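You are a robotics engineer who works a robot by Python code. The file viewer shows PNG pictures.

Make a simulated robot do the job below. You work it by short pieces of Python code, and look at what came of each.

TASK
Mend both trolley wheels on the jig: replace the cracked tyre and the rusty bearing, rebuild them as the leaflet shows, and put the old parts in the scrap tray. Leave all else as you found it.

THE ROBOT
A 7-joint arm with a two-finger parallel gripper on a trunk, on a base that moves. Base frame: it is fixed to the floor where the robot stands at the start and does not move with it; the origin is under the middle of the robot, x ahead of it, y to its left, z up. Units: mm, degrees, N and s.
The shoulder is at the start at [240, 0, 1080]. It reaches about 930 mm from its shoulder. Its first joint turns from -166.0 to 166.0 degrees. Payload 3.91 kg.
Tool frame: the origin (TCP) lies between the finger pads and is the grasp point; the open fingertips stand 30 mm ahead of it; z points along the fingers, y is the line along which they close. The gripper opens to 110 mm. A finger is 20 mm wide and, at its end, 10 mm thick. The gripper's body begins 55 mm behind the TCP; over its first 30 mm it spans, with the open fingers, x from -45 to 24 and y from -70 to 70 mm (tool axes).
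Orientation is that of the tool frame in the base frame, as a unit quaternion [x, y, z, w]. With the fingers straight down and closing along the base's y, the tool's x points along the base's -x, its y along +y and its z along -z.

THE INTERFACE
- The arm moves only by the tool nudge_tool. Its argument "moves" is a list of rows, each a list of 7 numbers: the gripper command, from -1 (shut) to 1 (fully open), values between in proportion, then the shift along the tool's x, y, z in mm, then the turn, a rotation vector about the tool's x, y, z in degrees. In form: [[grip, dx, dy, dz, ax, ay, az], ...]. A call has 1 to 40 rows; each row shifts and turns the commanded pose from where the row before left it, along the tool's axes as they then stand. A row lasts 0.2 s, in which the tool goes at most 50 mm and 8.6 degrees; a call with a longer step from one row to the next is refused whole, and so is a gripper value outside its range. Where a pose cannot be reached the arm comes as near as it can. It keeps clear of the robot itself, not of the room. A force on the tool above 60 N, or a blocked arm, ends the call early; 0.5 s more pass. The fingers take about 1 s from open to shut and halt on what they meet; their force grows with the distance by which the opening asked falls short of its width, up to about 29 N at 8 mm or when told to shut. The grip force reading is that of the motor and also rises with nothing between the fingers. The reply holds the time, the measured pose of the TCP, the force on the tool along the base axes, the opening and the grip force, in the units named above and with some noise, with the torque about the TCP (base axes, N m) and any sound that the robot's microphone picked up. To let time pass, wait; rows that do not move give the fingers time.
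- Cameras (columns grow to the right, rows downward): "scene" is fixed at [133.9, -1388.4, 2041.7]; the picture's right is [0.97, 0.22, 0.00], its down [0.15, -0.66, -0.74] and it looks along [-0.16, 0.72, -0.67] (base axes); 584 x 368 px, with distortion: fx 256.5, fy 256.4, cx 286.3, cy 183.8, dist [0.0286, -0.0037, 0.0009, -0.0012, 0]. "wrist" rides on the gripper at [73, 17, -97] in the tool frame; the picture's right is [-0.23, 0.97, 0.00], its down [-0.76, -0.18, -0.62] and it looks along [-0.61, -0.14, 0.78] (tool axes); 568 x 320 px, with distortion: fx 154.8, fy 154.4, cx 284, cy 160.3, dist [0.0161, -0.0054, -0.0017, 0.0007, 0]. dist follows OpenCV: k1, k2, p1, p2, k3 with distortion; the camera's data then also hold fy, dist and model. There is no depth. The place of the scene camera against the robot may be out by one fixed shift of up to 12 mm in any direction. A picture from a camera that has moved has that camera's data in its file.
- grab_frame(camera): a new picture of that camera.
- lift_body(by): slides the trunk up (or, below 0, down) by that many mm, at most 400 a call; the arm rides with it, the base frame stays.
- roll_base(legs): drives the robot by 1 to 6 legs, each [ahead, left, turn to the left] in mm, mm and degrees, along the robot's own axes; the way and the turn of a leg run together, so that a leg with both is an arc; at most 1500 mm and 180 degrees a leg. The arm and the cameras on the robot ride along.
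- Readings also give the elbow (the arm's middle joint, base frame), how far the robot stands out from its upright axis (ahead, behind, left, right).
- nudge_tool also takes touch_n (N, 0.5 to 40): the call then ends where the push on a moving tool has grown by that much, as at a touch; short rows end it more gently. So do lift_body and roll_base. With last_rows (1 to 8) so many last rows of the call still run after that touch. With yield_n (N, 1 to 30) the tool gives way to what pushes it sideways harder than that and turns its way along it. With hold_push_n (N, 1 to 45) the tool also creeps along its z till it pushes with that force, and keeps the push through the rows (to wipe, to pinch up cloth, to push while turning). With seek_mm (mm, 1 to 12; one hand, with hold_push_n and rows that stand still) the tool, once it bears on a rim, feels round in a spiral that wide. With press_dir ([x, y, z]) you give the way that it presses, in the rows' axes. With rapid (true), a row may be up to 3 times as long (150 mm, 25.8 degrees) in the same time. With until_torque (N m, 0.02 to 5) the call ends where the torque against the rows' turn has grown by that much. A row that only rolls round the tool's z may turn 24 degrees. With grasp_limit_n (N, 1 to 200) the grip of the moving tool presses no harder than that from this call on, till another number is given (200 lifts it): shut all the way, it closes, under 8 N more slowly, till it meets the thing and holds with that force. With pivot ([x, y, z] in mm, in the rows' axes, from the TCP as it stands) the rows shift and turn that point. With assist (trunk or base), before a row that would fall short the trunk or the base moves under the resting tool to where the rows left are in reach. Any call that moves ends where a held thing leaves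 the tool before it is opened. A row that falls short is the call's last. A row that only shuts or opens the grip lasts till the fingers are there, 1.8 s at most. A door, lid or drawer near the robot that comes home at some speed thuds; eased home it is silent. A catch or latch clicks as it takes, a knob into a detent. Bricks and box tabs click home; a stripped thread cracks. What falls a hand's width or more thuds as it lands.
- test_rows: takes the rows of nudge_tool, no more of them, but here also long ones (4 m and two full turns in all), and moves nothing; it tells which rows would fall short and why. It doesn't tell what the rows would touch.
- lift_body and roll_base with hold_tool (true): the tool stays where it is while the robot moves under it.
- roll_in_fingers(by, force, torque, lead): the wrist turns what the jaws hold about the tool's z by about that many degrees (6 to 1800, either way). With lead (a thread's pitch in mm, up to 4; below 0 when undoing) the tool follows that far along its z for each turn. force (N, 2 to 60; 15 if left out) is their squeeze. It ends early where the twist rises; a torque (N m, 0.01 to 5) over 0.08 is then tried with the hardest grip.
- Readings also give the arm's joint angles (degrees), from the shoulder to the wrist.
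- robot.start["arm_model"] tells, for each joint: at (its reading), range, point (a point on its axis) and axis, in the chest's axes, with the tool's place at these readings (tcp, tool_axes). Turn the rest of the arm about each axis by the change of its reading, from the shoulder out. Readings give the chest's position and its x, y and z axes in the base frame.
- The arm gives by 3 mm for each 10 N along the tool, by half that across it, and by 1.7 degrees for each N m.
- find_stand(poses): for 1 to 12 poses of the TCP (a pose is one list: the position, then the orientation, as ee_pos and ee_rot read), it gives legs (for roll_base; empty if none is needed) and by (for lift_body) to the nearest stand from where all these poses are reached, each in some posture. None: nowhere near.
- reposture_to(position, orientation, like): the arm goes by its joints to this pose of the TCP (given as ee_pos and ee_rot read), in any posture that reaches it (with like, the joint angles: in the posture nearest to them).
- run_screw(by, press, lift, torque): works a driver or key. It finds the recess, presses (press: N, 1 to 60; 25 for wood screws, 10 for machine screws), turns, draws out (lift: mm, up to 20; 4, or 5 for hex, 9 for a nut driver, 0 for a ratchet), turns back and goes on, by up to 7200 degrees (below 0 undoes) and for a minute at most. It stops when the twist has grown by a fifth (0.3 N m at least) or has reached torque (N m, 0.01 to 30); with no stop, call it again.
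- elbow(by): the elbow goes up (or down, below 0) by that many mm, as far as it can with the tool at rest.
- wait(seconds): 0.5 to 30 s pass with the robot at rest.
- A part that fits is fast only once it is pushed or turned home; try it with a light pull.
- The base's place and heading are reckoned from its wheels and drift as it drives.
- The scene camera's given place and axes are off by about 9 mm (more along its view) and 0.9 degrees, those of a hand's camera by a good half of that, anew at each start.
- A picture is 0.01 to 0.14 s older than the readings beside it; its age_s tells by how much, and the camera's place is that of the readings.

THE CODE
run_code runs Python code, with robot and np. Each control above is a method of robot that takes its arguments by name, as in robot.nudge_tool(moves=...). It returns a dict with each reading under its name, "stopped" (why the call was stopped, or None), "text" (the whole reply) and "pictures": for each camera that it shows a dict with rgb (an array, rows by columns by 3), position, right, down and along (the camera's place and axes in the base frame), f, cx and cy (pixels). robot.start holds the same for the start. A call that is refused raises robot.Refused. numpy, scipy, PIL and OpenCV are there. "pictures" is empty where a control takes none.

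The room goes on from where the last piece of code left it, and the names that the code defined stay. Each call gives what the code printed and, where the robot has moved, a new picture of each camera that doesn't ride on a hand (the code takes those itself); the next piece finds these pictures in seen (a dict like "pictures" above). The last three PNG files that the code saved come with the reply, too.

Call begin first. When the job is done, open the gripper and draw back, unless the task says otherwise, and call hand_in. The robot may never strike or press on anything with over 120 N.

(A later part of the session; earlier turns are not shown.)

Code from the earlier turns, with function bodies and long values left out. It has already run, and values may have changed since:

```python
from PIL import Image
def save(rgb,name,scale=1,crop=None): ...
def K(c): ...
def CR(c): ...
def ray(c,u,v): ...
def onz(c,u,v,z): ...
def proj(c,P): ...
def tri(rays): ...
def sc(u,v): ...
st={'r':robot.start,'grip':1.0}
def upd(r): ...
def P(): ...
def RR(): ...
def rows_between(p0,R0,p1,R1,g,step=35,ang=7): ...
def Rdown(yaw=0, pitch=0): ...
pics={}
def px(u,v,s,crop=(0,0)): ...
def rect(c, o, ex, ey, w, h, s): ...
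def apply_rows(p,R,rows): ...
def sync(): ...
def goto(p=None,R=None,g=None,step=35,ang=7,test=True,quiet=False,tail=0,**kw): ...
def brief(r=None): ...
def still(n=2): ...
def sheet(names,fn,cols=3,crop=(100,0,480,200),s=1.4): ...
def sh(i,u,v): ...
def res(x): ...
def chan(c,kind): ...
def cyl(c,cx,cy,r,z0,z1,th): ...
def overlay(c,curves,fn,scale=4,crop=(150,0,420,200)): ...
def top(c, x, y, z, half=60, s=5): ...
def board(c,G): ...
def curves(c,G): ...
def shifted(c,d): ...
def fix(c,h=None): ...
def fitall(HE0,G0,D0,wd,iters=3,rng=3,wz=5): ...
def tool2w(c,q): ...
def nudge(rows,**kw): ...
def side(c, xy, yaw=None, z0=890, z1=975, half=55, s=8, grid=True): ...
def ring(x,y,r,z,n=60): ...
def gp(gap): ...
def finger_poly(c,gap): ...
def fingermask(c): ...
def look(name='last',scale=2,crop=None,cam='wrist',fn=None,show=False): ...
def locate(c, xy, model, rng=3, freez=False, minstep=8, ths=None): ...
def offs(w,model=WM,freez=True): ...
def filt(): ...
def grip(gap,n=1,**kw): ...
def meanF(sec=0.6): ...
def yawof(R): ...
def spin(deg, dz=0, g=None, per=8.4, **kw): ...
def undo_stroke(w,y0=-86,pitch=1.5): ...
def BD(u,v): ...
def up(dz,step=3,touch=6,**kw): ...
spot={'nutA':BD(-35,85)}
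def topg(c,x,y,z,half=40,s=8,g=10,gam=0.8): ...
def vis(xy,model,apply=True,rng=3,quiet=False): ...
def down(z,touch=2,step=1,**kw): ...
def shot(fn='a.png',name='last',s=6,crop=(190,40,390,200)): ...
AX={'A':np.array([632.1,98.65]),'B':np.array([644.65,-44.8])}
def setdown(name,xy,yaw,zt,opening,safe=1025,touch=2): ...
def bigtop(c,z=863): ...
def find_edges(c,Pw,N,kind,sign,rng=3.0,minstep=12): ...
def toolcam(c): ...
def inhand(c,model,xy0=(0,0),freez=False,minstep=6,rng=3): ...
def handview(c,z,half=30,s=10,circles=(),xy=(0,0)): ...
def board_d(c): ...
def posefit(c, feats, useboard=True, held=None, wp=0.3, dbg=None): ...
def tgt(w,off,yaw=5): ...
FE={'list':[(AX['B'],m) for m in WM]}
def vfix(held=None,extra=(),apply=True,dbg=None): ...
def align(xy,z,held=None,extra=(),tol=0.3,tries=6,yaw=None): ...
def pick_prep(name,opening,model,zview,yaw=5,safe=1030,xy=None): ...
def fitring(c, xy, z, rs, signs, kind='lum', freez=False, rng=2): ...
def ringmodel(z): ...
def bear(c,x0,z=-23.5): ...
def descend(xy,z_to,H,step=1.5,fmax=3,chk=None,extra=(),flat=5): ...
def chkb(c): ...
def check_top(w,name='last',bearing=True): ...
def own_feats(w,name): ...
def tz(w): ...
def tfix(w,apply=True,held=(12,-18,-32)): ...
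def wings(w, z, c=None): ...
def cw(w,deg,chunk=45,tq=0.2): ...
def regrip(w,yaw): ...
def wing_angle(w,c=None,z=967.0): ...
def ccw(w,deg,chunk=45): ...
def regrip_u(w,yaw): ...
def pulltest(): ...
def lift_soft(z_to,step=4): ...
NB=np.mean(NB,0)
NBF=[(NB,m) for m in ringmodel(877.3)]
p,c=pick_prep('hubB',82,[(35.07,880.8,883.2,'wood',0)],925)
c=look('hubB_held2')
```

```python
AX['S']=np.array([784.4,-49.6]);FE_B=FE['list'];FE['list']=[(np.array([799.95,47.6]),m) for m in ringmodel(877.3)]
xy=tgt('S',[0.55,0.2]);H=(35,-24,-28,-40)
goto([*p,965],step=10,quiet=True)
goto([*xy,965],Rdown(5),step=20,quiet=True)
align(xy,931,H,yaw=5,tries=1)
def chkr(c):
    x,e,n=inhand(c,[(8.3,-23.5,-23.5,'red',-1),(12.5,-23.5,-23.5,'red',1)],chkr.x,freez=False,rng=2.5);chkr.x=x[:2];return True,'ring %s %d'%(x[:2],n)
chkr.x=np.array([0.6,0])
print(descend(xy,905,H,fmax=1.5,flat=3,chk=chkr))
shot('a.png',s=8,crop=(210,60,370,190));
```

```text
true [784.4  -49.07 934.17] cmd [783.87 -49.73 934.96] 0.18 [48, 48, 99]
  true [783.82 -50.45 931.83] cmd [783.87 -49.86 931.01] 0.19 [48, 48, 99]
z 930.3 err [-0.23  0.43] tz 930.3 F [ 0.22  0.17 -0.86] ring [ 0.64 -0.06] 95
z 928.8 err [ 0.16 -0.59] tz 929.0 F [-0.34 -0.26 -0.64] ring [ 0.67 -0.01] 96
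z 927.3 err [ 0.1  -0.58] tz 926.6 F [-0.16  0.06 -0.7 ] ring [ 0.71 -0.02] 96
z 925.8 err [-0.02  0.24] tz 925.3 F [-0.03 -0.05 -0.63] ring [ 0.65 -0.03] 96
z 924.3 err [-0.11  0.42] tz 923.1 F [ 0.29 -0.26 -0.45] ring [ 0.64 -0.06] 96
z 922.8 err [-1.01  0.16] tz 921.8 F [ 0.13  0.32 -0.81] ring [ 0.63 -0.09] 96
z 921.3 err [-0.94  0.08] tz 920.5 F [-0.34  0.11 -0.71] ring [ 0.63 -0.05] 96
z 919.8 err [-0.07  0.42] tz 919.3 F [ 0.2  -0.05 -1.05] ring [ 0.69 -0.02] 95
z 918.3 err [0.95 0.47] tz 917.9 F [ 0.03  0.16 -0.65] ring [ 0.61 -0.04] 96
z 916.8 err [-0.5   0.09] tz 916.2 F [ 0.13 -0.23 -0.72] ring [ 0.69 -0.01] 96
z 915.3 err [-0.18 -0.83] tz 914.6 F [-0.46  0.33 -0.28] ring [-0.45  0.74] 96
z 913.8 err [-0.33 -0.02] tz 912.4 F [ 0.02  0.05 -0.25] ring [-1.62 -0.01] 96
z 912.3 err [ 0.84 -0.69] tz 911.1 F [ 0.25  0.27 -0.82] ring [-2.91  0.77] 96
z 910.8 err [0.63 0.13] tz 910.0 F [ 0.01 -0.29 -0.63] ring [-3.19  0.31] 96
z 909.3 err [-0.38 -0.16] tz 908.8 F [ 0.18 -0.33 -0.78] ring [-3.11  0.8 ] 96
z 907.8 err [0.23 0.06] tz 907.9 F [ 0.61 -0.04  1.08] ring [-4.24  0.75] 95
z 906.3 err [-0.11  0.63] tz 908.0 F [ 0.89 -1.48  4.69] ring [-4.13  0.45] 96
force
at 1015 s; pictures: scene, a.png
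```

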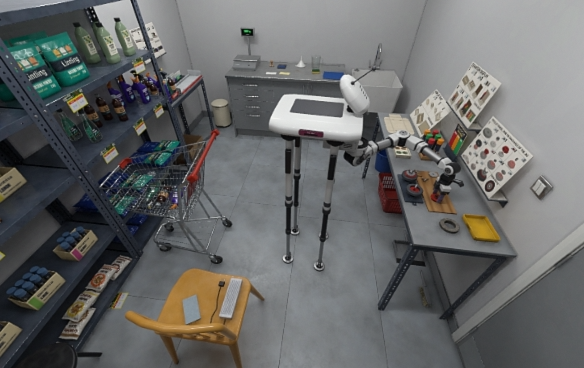

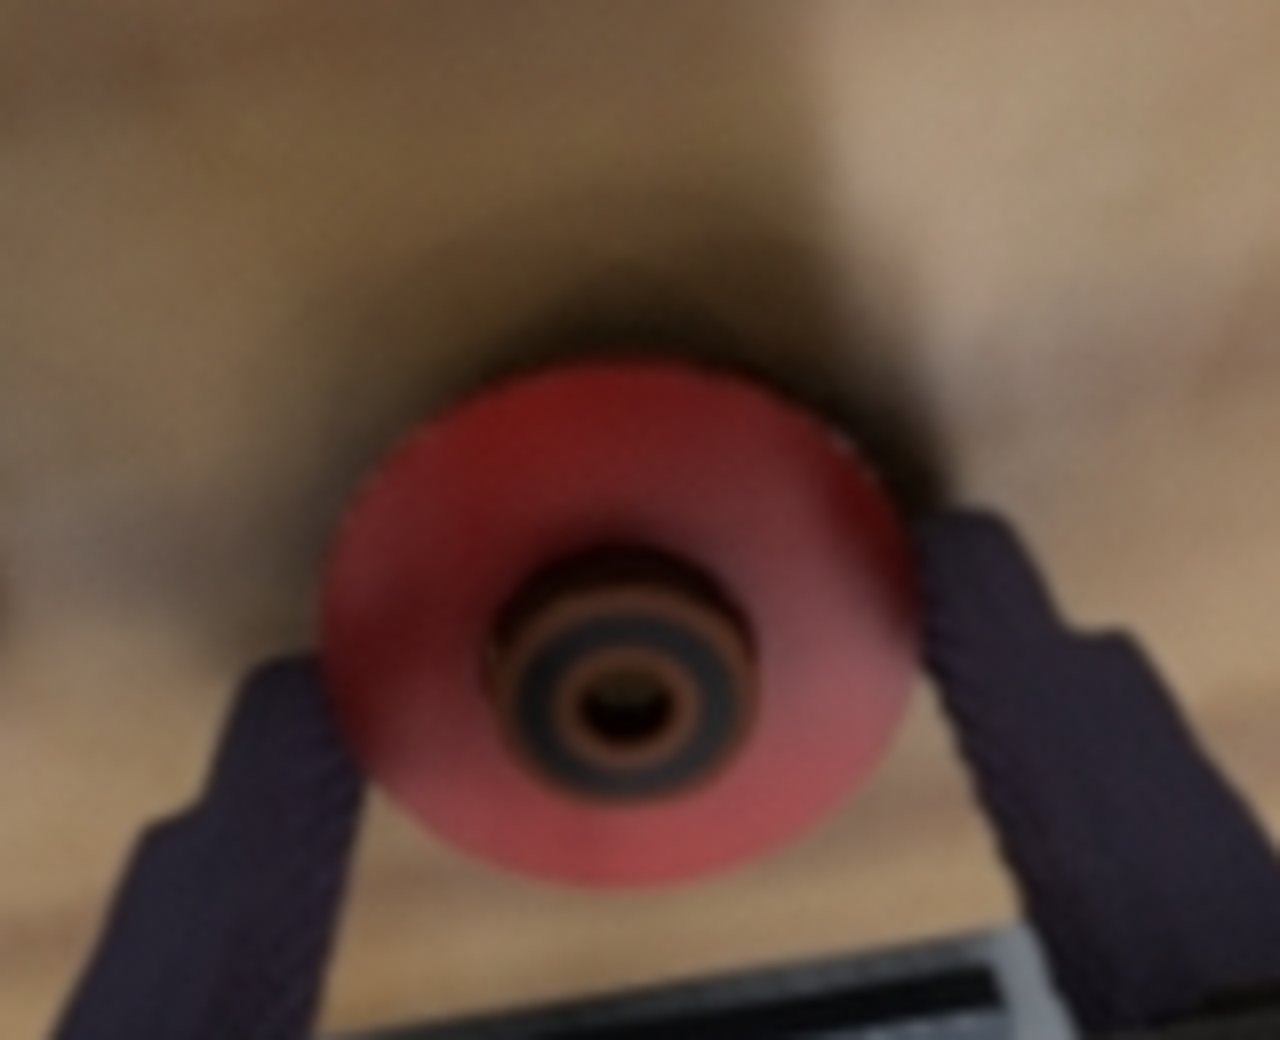

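```python
goto(st['cp']+[0,0,1.7],test=False,quiet=True)
grip(82,2)
goto([*AX['S'],920],step=5,tail=2,quiet=True);vfix()
grip(42,1)
goto([*AX['S'],915],step=5,tail=2,quiet=True);vfix();print(meanF())
grip(0,2);brief()
assert 27<st['r']['finger_gap']<30.5
r=up(15,1.5,4);shot('a.png',s=8,crop=(210,60,370,190))
c=setdown('rusty',BD(40,-165),5,899.5,44,safe=950,touch=1.5)
save(c['rgb'],'b.png',4,(80,0,400,200))
```

```text
true [784.29 -49.34 919.42] cmd [784.39 -49.59 919.99] 0.14 [48, 48, 102]
  true [784.16 -49.49 915.39] cmd [784.4  -49.6  915.01] 0.16 [48, 48, 100]
[ 0.21  0.12 -0.01]
t 1020.6 pos [784.3, -49.2, 915.5] cmd [784.2, -49.5, 915.4] yaw 5.2 z [-0.002, -0.002, -1.0] F [-0.6, -0.3, -0.5] T [0.0, 0.02, 0.01] gap 28.9 gf 29.0 stop None
    mean force: [-0.06, 0.14, -0.06]
t 1023.0 pos [783.8, -48.6, 930.6] cmd [784.2, -49.5, 930.4] yaw 5.2 z [-0.002, -0.002, -1.0] F [0.2, -0.1, -0.4] T [-0.03, 0.01, 0.03] gap 28.9 gf 29.1 stop None
t 1027.9 pos [840.1, -121.1, 899.3] cmd [841.7, -120.8, 899.3] yaw 5.2 z [-0.002, -0.004, -1.0] F [-0.4, -0.1, 0.5] T [-0.01, -0.01, 0.01] gap 28.9 gf 29.2 stop stopped in row 9: the force on the tool changed by as much as was asked; the commanded pose now lies on the row's line, as far along as the tool got
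    stopped in row 9: the force on the tool changed by as much as was asked; the commanded pose now lies on the row's line, as far along as the tool got
at 1030 s; pictures: scene, a.png, b.png
```

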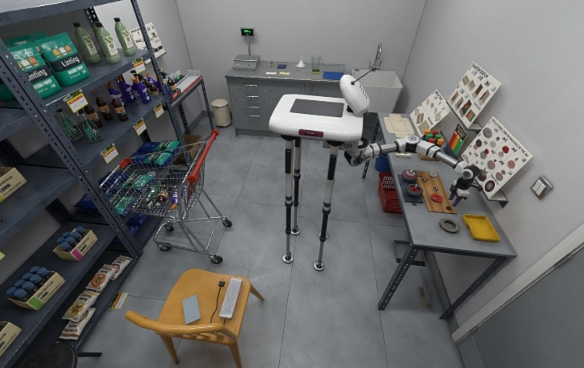

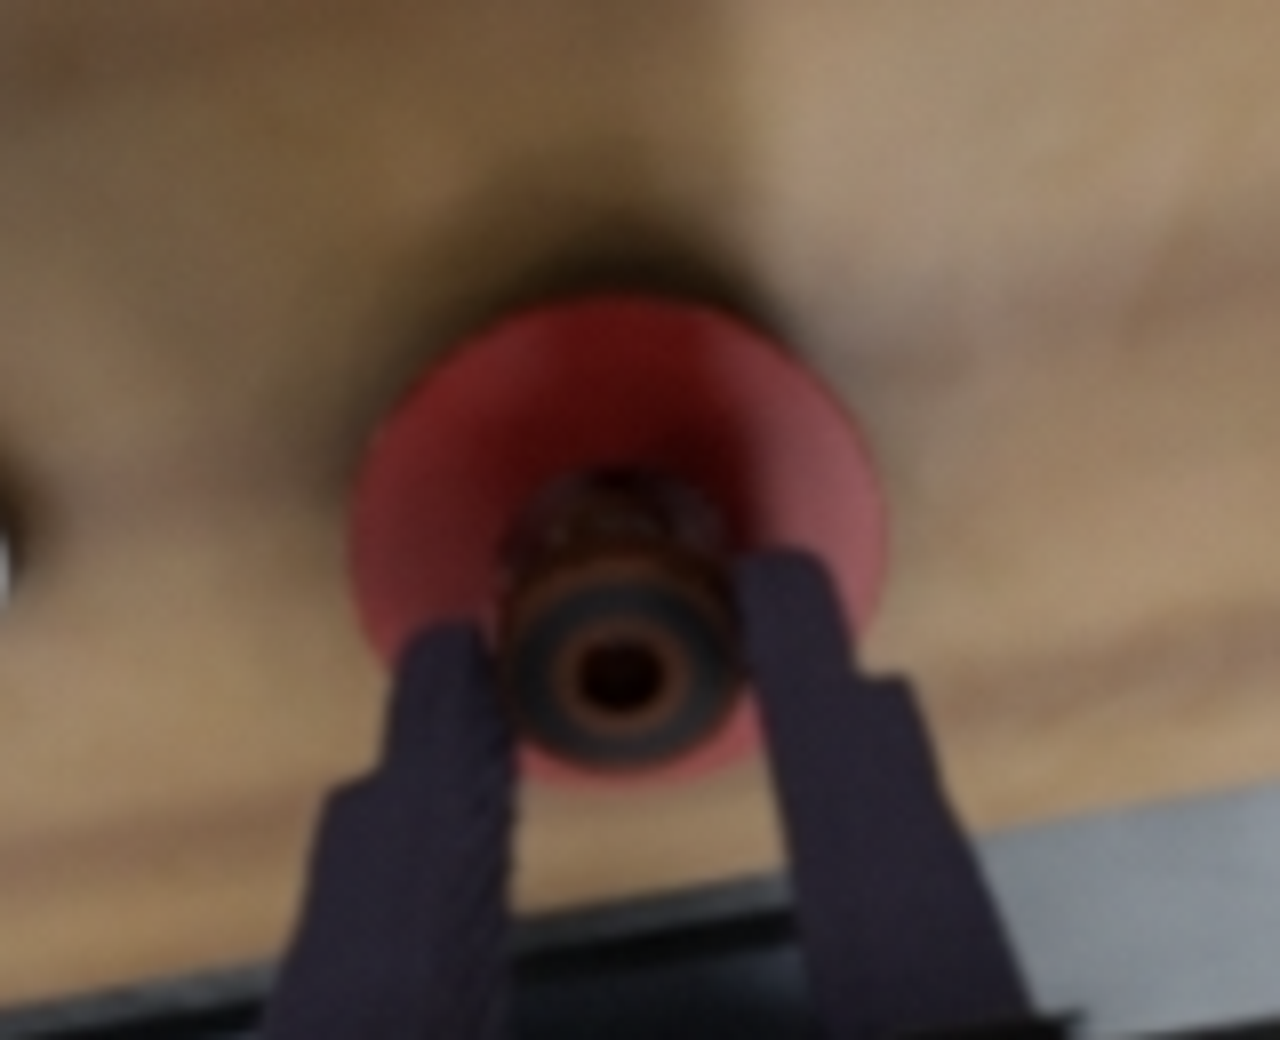

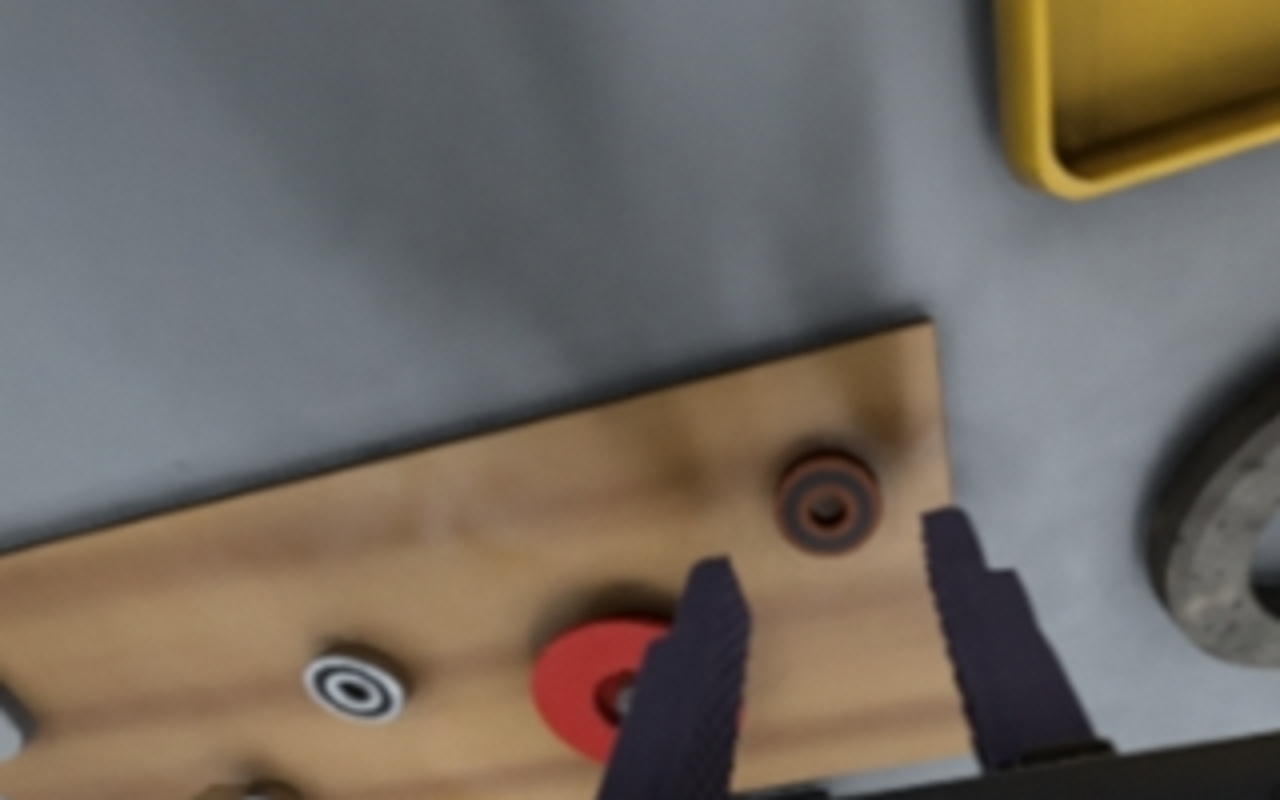

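```python
goto([*AX['S'],950],Rdown(5),g=gp(82),quiet=True)
goto([*AX['S'],920],step=10,tail=2,quiet=True);t=vfix()
c=shot('a.png',s=8,crop=(210,60,370,190));c2=shifted(c,t-c['TP']);c2['TP']=t
x,e,n=locate(c2,AX['S'],[(35.07,880.3,882.7,'red',-1)]);print(x,e,n)
print(descend(x[:2],908.3,(35,-24,-28,-40),step=3))
grip(0,2);brief()
assert 67.5<st['r']['finger_gap']<70.5
assert lift_soft(932,2.5)
shot('b.png',s=8,crop=(210,60,370,190))
c=setdown('hubB',BD(42,82),5,908.5,82,safe=955)
goto([*AX['S'],955],Rdown(5),g=gp(28),quiet=True)
goto([*AX['S'],925],step=10,tail=2,quiet=True);t=vfix()
c=shot('c.png',s=8,crop=(210,60,370,190));c2=shifted(c,t-c['TP']);c2['TP']=t
sp=fitring(c2,AX['S'],884,np.array([5.2,8.]),[1,-1]);print(sp)
```

```text
true [785.56 -48.5  919.68] cmd [784.5  -49.46 920.06] 0.19 [48, 48, 103]
[784.41 -49.35   0.  ] 0.135646778470019 47
z 916.7 err [-0.63 -0.64] tz 917.8 F [ 0.2   0.32 -0.04] 
z 913.7 err [-0.76  0.29] tz 913.8 F [ 0.63  0.04 -0.17] 
z 910.7 err [ 0.35 -0.49] tz 910.8 F [-0.33 -0.04 -0.27] 
z 908.3 err [ 0.38 -0.53] tz 908.7 F [ 0.03 -0.53  0.13] 
done
t 1038.0 pos [783.5, -48.8, 908.4] cmd [784.6, -49.6, 908.3] yaw 4.9 z [0.002, 0.002, -1.0] F [-0.5, -0.4, 0.0] T [0.0, 0.02, -0.02] gap 69.1 gf 28.8 stop None
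    mean force: [-0.01, 0.06, 0.06]
910.8 [-0.11 -0.12 -0.2 ] 69.1 | 913.3 [ 0.18 -0.04 -0.96] 69.1 | 915.8 [ 0.36  0.22 -0.36] 69.1 | 918.3 [-0.04 -0.2  -0.5 ] 69.1 | 920.8 [-0.23 -0.24 -0.31] 69.1 | 923.3 [ 0.07 -0.18 -0.4 ] 69.1 | 925.8 [-0.2  -0.23 -0.26] 69.1 | 928.3 [ 0.13  0.24 -0.38] 69.1 | 930.8 [-0.24  0.33 -0.33] 69.1 | 932.0 [-0.02 -0.13 -0.46] 69.1 | 
t 1055.3 pos [821.0, 124.2, 909.7] cmd [821.7, 125.4, 909.7] yaw 4.9 z [0.002, 0.002, -1.0] F [0.6, 0.0, 0.6] T [-0.01, -0.03, 0.02] gap 69.1 gf 29.6 stop stopped in row 10: the force on the tool changed by as much as was asked; the commanded pose now lies on the row's line, as far along as the tool got
    stopped in row 10: the force on the tool changed by as much as was asked; the commanded pose now lies on the row's line, as far along as the tool got
  true [784.52 -48.08 924.54] cmd [784.47 -49.24 925.01] 0.17 [48, 48, 109]
(array([785.38, -50.03,   5.08,   7.97]), 0.06, 98)
at 1061 s; pictures: scene, a.png, b.png, c.png
```

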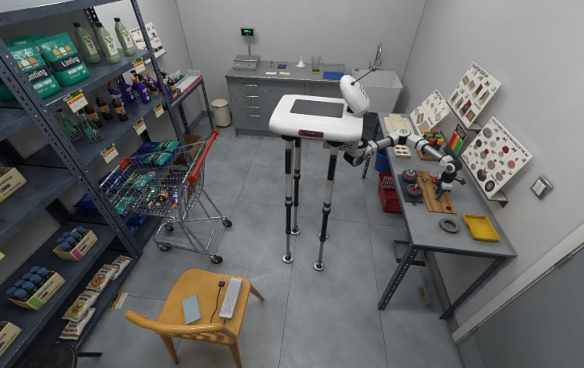

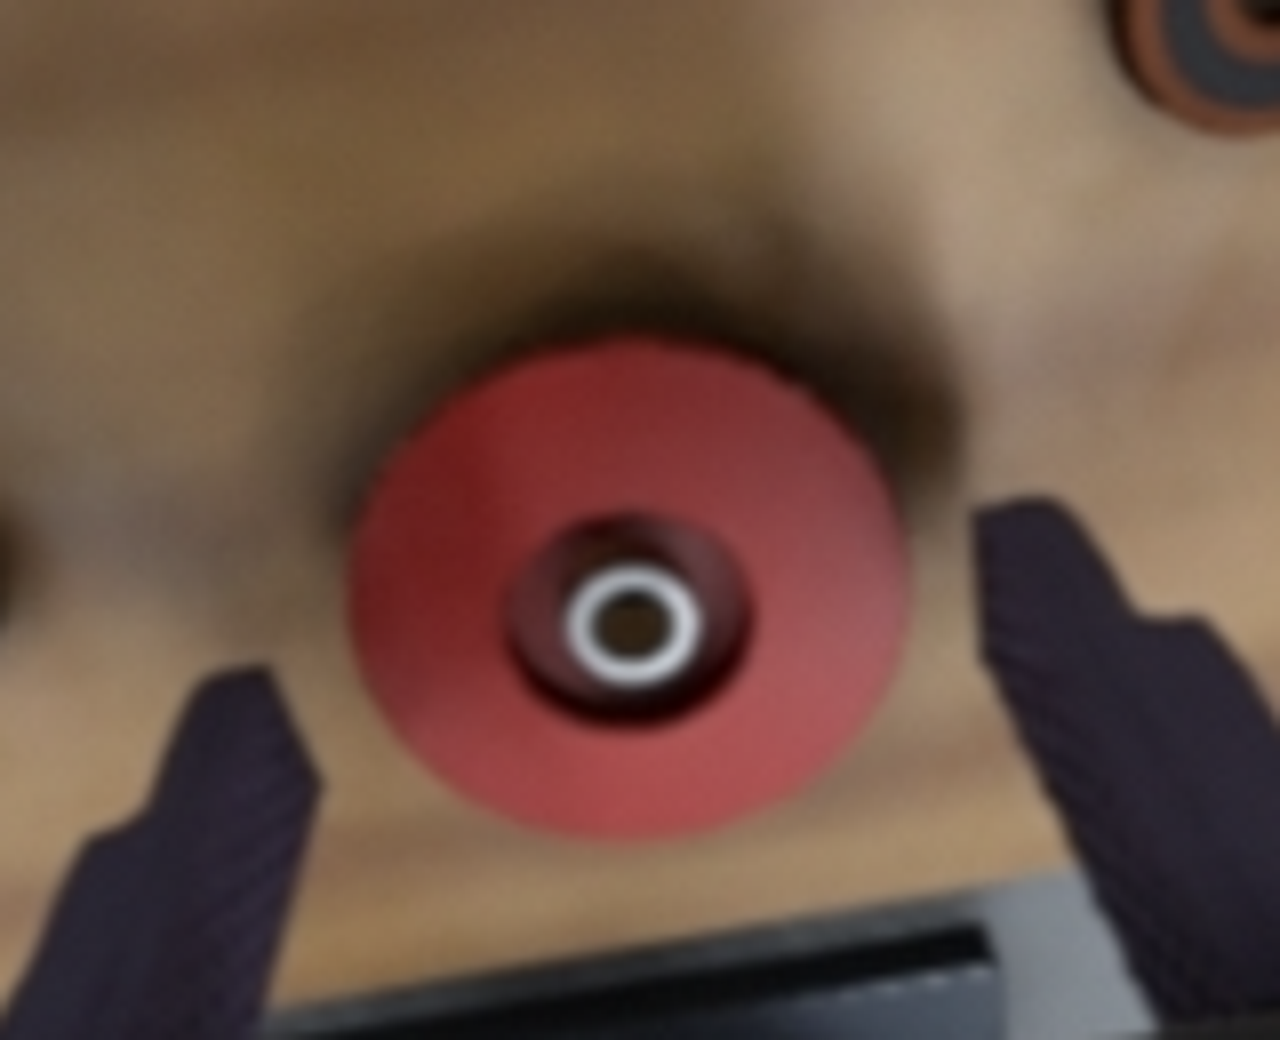

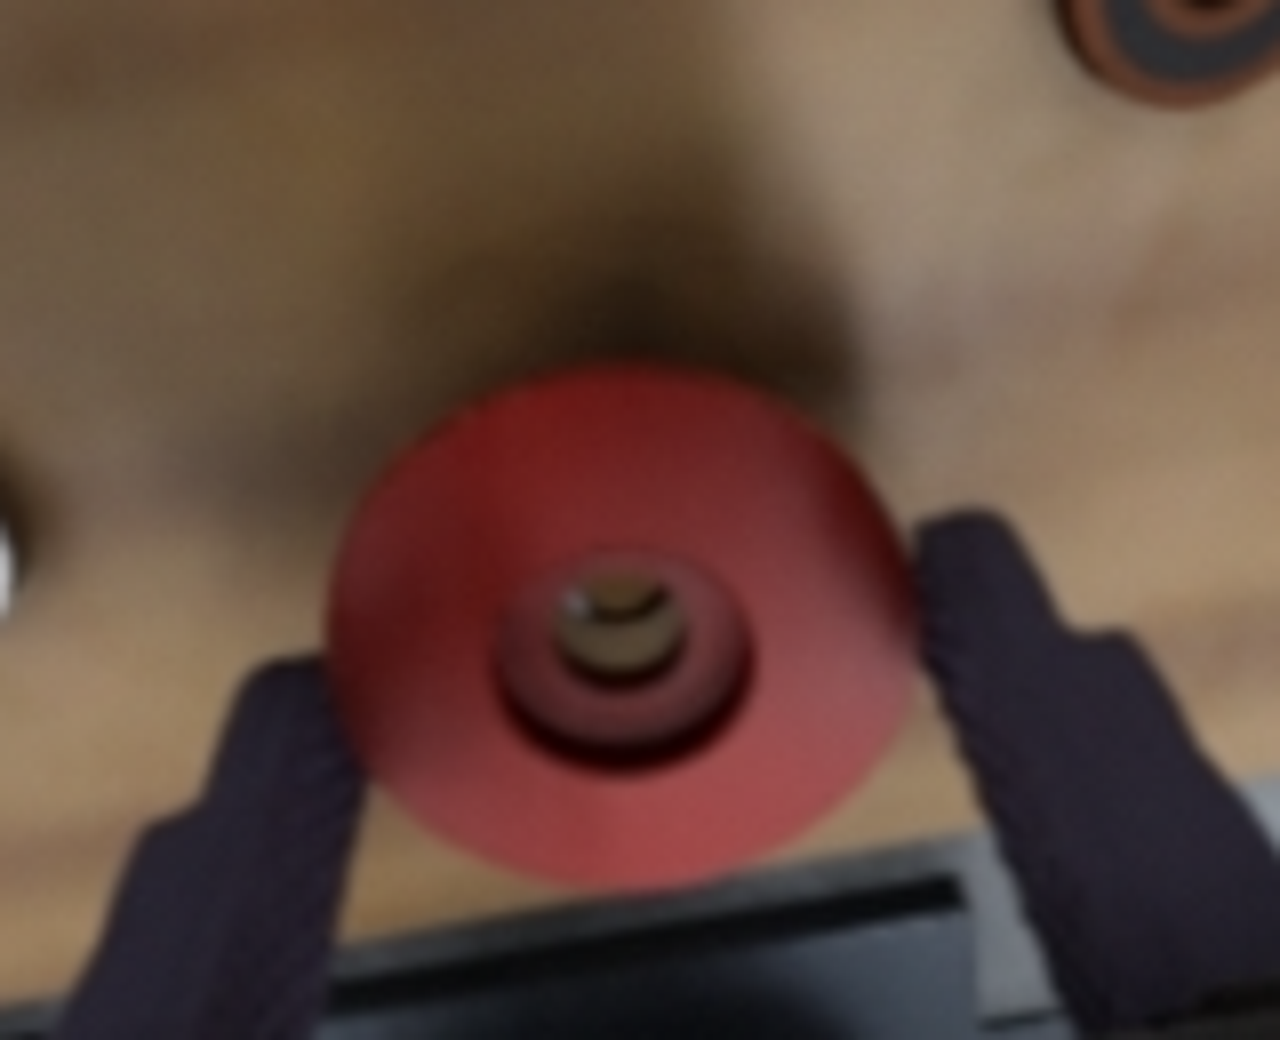

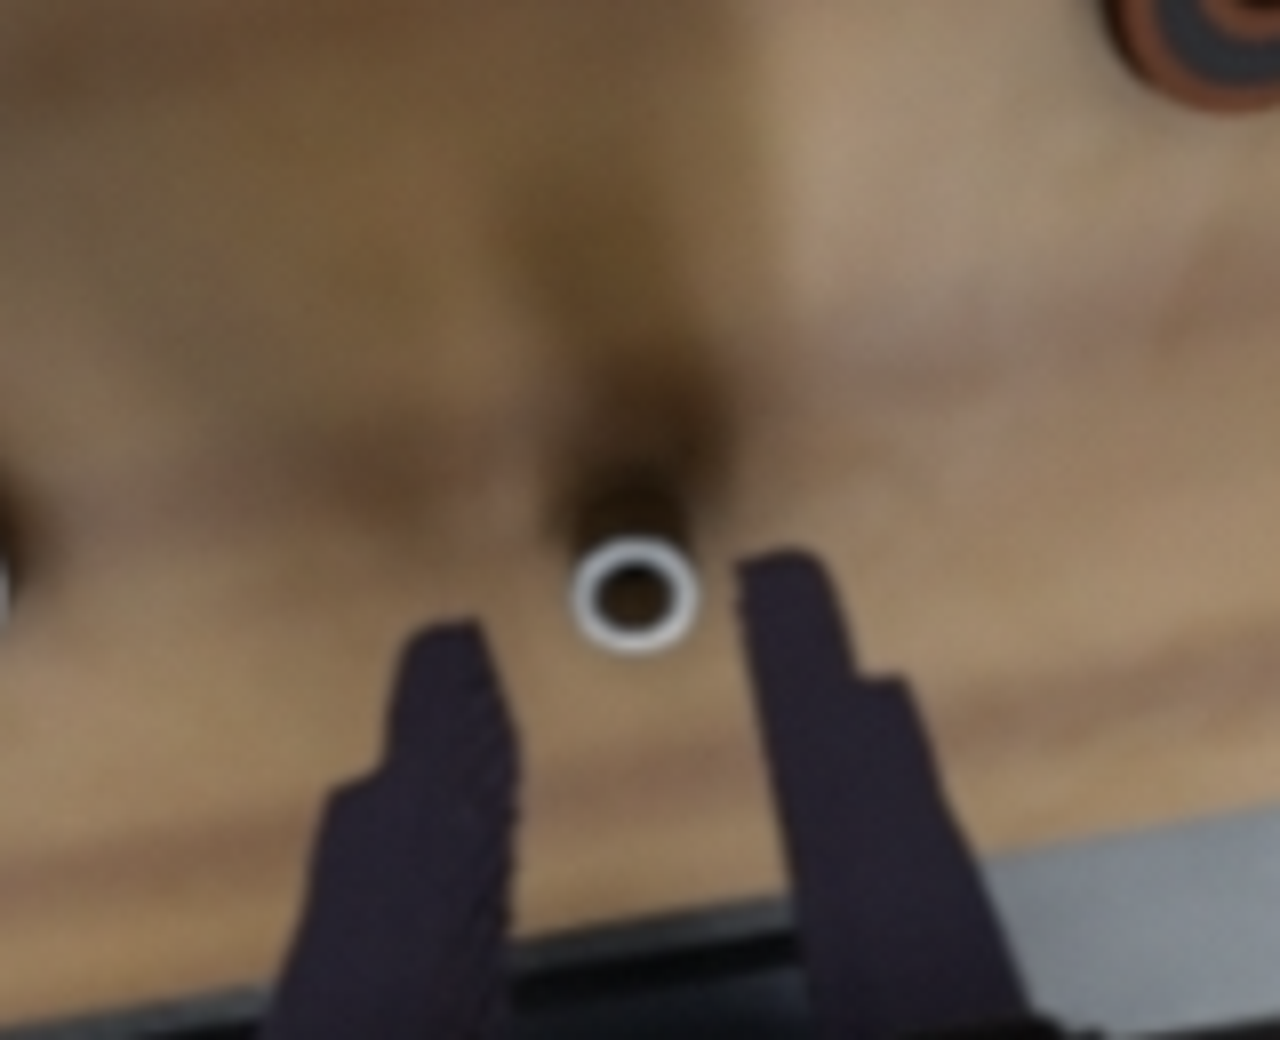

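```python
p=sp[0][:2]
goto([*p,913],step=5,tail=2,quiet=True);vfix()
descend(p,907.2,(10,-20,-40),step=2)
t=vfix(apply=False)
grip(0,2);brief()
c=look('spacer_g');zt=884-t[2]
print(zt,fitring(toolcam(c),[0,0],zt,np.array([5.2,8.]),[1,-1]))
goto([*p,940],step=8,tail=2,quiet=True)
c=look('spacer_held2');print(fitring(toolcam(c),[0,0],zt,np.array([5.2,8.]),[1,-1]))
Image.fromarray(np.hstack([handview(fix(pics[n]),zt,18,15,[5.2,8]) for n in ('spacer_g','spacer_held2')])).save('a.png')
```

```text
true [785.14 -50.89 912.46] cmd [785.37 -50.05 912.99] 0.15 [48, 48, 100]
z 910.5 err [-0.03  0.34] tz 910.3 F [ 0.08 -0.3  -0.07] 
z 908.5 err [0.01 0.33] tz 908.9 F [ 0.17 -0.03  0.36] 
z 907.2 err [ 0.33 -0.67] tz 906.9 F [-0.03  0.09 -0.02] 
  true [785.71 -50.72 906.95] cmd [785.54 -50.37 907.2 ] 0.18 [48, 48, 97]
t 1066.2 pos [785.0, -49.4, 906.5] cmd [785.5, -50.4, 907.2] yaw 4.9 z [-0.006, 0.004, -1.0] F [-0.3, -0.2, -0.3] T [0.01, -0.02, -0.01] gap 15.3 gf 28.7 stop None
    mean force: [0.07, 0.02, -0.23]
-22.949371040088067 (array([-0.1 ,  0.06,  5.25,  8.03]), 0.04, 43)
(array([-0.41,  0.72,  5.01,  7.85]), 0.2, 43)
at 1068 s; pictures: scene, a.png
```

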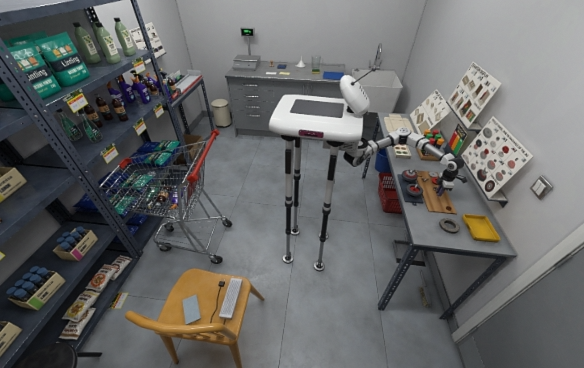

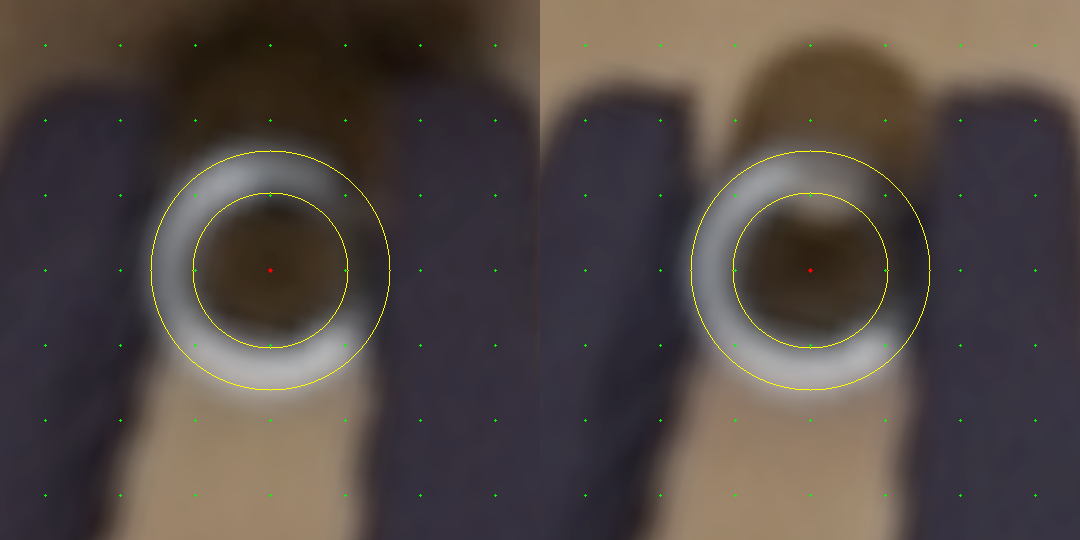

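```python
FE['list']=FE_B
goto([*p,1030],step=20,quiet=True)
xy=tgt('B',[-0.1,0.05]);H=(9,-22,-40)
goto([*xy,1030],Rdown(5),step=25,quiet=True)
align(xy,1010,H,yaw=5,tries=1)
r=descend(xy,995,H,fmax=2,flat=4);print(r)
if r=='done':
    r=descend(xy,958,H,step=3,fmax=3,flat=6);print(r)
    if r=='done': print(descend(xy,942,H,fmax=2.5,flat=6))
shot('a.png',s=8,crop=(210,60,370,190));
```

```text
true [ 644.6   -46.54 1014.88] cmd [ 644.78  -44.86 1014.01] 0.13 [33, 29, 76]
  true [ 646.19  -44.05 1009.46] cmd [ 644.76  -44.83 1009.99] 0.1 [33, 29, 76]
z 1008.0 err [-0.88 -0.09] tz 1008.2 F [-0.13 -0.36 -0.19] 
z 1006.5 err [-0.96 -0.03] tz 1007.0 F [ 0.13  0.04 -0.27] 
z 1005.0 err [0.05 0.15] tz 1005.2 F [ 0.1  -0.3  -0.25] 
z 1003.5 err [0.12 0.25] tz 1004.1 F [-0.16  0.29 -0.69] 
z 1002.0 err [-0.08  0.2 ] tz 1003.0 F [-0.06 -0.18 -0.1 ] 
z 1000.5 err [-0.72 -0.8 ] tz 1001.0 F [ 0.04 -0.02  0.32] 
z 999.0 err [0.12 0.33] tz 999.7 F [-0.25  0.04 -0.29] 
z 997.5 err [0.13 0.25] tz 998.5 F [ 0.23  0.05 -0.32] 
z 996.0 err [ 0.18 -0.64] tz 996.7 F [-0.36  0.75  0.02] 
z 995.0 err [ 0.29 -0.57] tz 995.5 F [ 0.27 -0.2  -0.39] 
done
z 992.0 err [ 0.09 -0.11] tz 992.6 F [ 0.03 -0.5  -0.26] 
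z 989.0 err [ 0.09 -0.01] tz 989.8 F [0.15 0.17 0.06] 
z 986.0 err [-0.01  0.03] tz 986.8 F [0.18 0.09 0.03] 
z 983.0 err [-0.06  0.15] tz 983.5 F [ 0.06 -0.35  0.01] 
z 980.0 err [-0.06 -0.04] tz 980.0 F [-0.02 -0.13 -0.13] 
z 977.0 err [-0.07  0.25] tz 977.6 F [-0.15  0.41 -0.4 ] 
z 974.0 err [-0.12  0.19] tz 974.6 F [ 0.1  -0.45  0.1 ] 
z 971.0 err [-0.03 -0.19] tz 972.1 F [-0.16 -0.39  0.05] 
z 968.0 err [0.03 0.09] tz 968.9 F [-0.21  0.    0.07] 
z 965.0 err [ 0.03 -0.1 ] tz 965.9 F [-0.17 -0.23 -0.1 ] 
z 962.0 err [ 0.38 -0.16] tz 963.0 F [-1.9  -0.99 -0.21] 
z 959.0 err [0.32 0.33] tz 959.0 F [-0.1  -0.19 -0.47] 
z 958.0 err [ 0.24 -0.11] tz 958.3 F [ 0.01  0.07 -0.47] 
done
z 956.5 err [ 0.21 -0.16] tz 957.3 F [ 0.1   0.13 -0.14] 
z 955.0 err [-0.5  -0.56] tz 955.4 F [ 0.61 -0.71 -0.05] 
z 953.5 err [ 0.44 -0.05] tz 954.1 F [-0.28  0.04 -0.56] 
z 952.0 err [ 0.4  -0.23] tz 953.0 F [ 0.16 -0.03 -0.23] 
z 950.5 err [-0.   -0.38] tz 951.6 F [ 0.27 -0.09 -0.31] 
z 949.0 err [-0.15  0.19] tz 950.0 F [ 0.34 -0.37 -0.03] 
z 947.5 err [-0.08 -0.05] tz 948.8 F [-0.06  0.23 -0.34] 
z 946.0 err [-0.11  0.09] tz 947.3 F [0.03 0.29 0.3 ] 
z 944.5 err [-0.14  0.16] tz 946.4 F [ 0.04 -0.38  2.22] 
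z 943.0 err [-0.08  0.1 ] tz 946.3 F [0.   0.35 5.27] 
force
at 1107 s; pictures: scene, a.png
```

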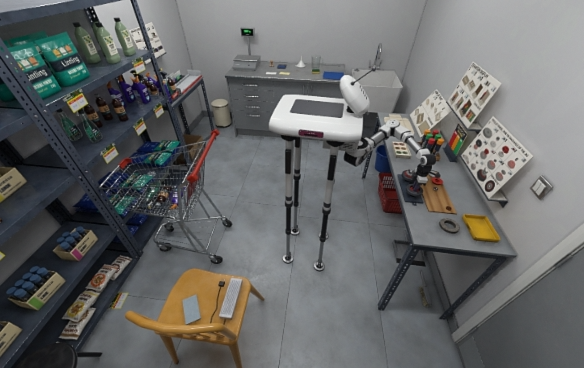

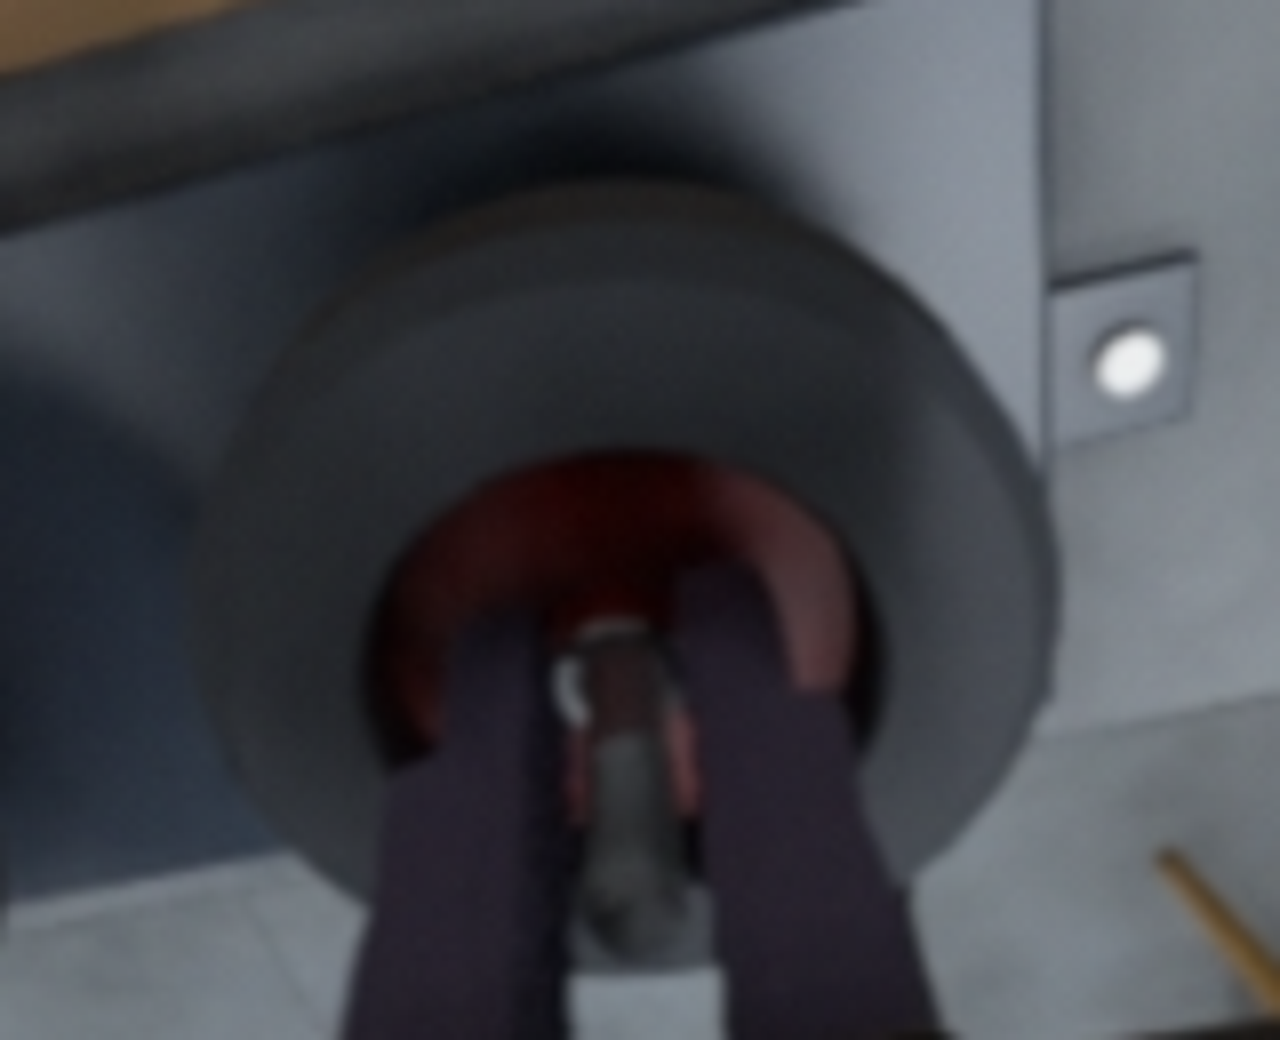

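```python
goto(st['cp']+[0,0,2.2],test=False,quiet=True)
grip(26,2)
goto([*AX['B'],965],step=3,tail=2,quiet=True,test=False);vfix();shot('a.png',s=8,crop=(210,60,370,190))
goto([*AX['B'],1020],step=10,quiet=True)
p,c=pick_prep('hubB',82,[(35.07,880.3,882.7,'red',-1)],925)
goto([*p,908.8],step=5,tail=1,quiet=True)
grip(0,2);brief()
goto([*p,945],step=8,tail=2,quiet=True)
c=look('hubB_held3')
o=inhand(c,[(35.07,-27.5,-25.1,'red',-1)],freez=True);print(o)
Image.fromarray(handview(c,-25.3,40,10,[15.7,35],o[0][:2])).save('b.png')
goto([*p,1035],step=15,quiet=True)
xy=tgt('B',o[0]);H=(35,-24,-28,-40)
goto([*xy,1035],Rdown(5),step=20,quiet=True)
align(xy,1010,H,yaw=5,tries=1)
r=descend(xy,971,H,step=3,fmax=2);print(r)
if r=='done': print(descend(xy,952,H,fmax=2.5))
shot('c.png',s=8,crop=(210,60,370,190));
```

```text
true [645.71 -44.87 965.45] cmd [644.66 -44.8  964.99] 0.11 [31, 27, 66]
 part [821.8  124.87  -0.  ] 0.12 48 tool [819.8  124.43 924.2 ] cmd [821.72 125.38 924.99]
t 1119.1 pos [821.8, 126.4, 907.7] cmd [823.7, 125.8, 908.8] yaw 4.8 z [0.002, 0.0, -1.0] F [0.5, -0.6, 0.0] T [0.01, -0.01, 0.0] gap 68.9 gf 28.9 stop None
    mean force: [0.27, -0.08, 0.35]
(array([-1.04,  0.4 , -0.82]), 0.19670128722465266, 36)
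  true [ 643.75  -43.86 1014.56] cmd [ 645.66  -45.04 1013.97] 0.13 [33, 29, 75]
  true [ 645.24  -45.59 1009.14] cmd [ 645.71  -45.11 1009.98] 0.11 [33, 29, 76]
z 1006.1 err [ 0.59 -0.22] tz 1006.1 F [-0.31 -0.09 -0.68] 
z 1003.1 err [-0.26 -0.4 ] tz 1003.6 F [ 0.09  0.25 -0.48] 
z 1000.1 err [ 0.61 -0.15] tz 1000.4 F [-0.05  0.2  -0.47] 
z 997.1 err [0.49 0.71] tz 997.2 F [-0.03 -0.14 -0.21] 
z 994.1 err [0.4  0.88] tz 993.9 F [-0.43 -0.05 -0.78] 
z 991.1 err [ 0.43 -0.91] tz 991.4 F [-0.25  0.5  -0.37] 
z 988.1 err [ 0.43 -0.68] tz 988.2 F [ 0.1  -0.1  -0.34] 
z 985.1 err [ 0.42 -0.64] tz 985.3 F [-0.34  0.07 -0.32] 
z 982.1 err [0.24 0.31] tz 982.3 F [ 0.29  0.28 -0.8 ] 
z 979.1 err [-0.57 -0.01] tz 979.4 F [ 0.2  -0.07 -0.65] 
z 976.1 err [-0.69  0.08] tz 976.3 F [ 0.06 -0.12 -0.75] 
z 973.1 err [0.36 0.19] tz 973.8 F [ 0.13  0.21 -0.34] 
z 971.0 err [-0.29 -1.03] tz 972.3 F [-0.03  0.26 -0.34] 
done
z 969.5 err [-0.61  0.44] tz 970.5 F [-0.12 -0.05 -0.81] 
z 968.0 err [-0.5   0.44] tz 969.0 F [-0.22  0.15 -0.5 ] 
z 966.5 err [-0.07 -0.52] tz 967.5 F [ 0.25  0.15 -0.45] 
z 965.0 err [-0.19  0.54] tz 966.0 F [-0.12  0.07 -0.62] 
z 963.5 err [-0.06 -0.46] tz 965.2 F [-0.02  0.33  0.16] 
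z 962.0 err [0.49 0.25] tz 963.1 F [-0.79  0.08 -0.13] 
z 960.5 err [-0.02  0.57] tz 962.5 F [-0.98 -0.58  2.72] 
force
at 1148 s; pictures: scene, a.png, b.png, c.png
```

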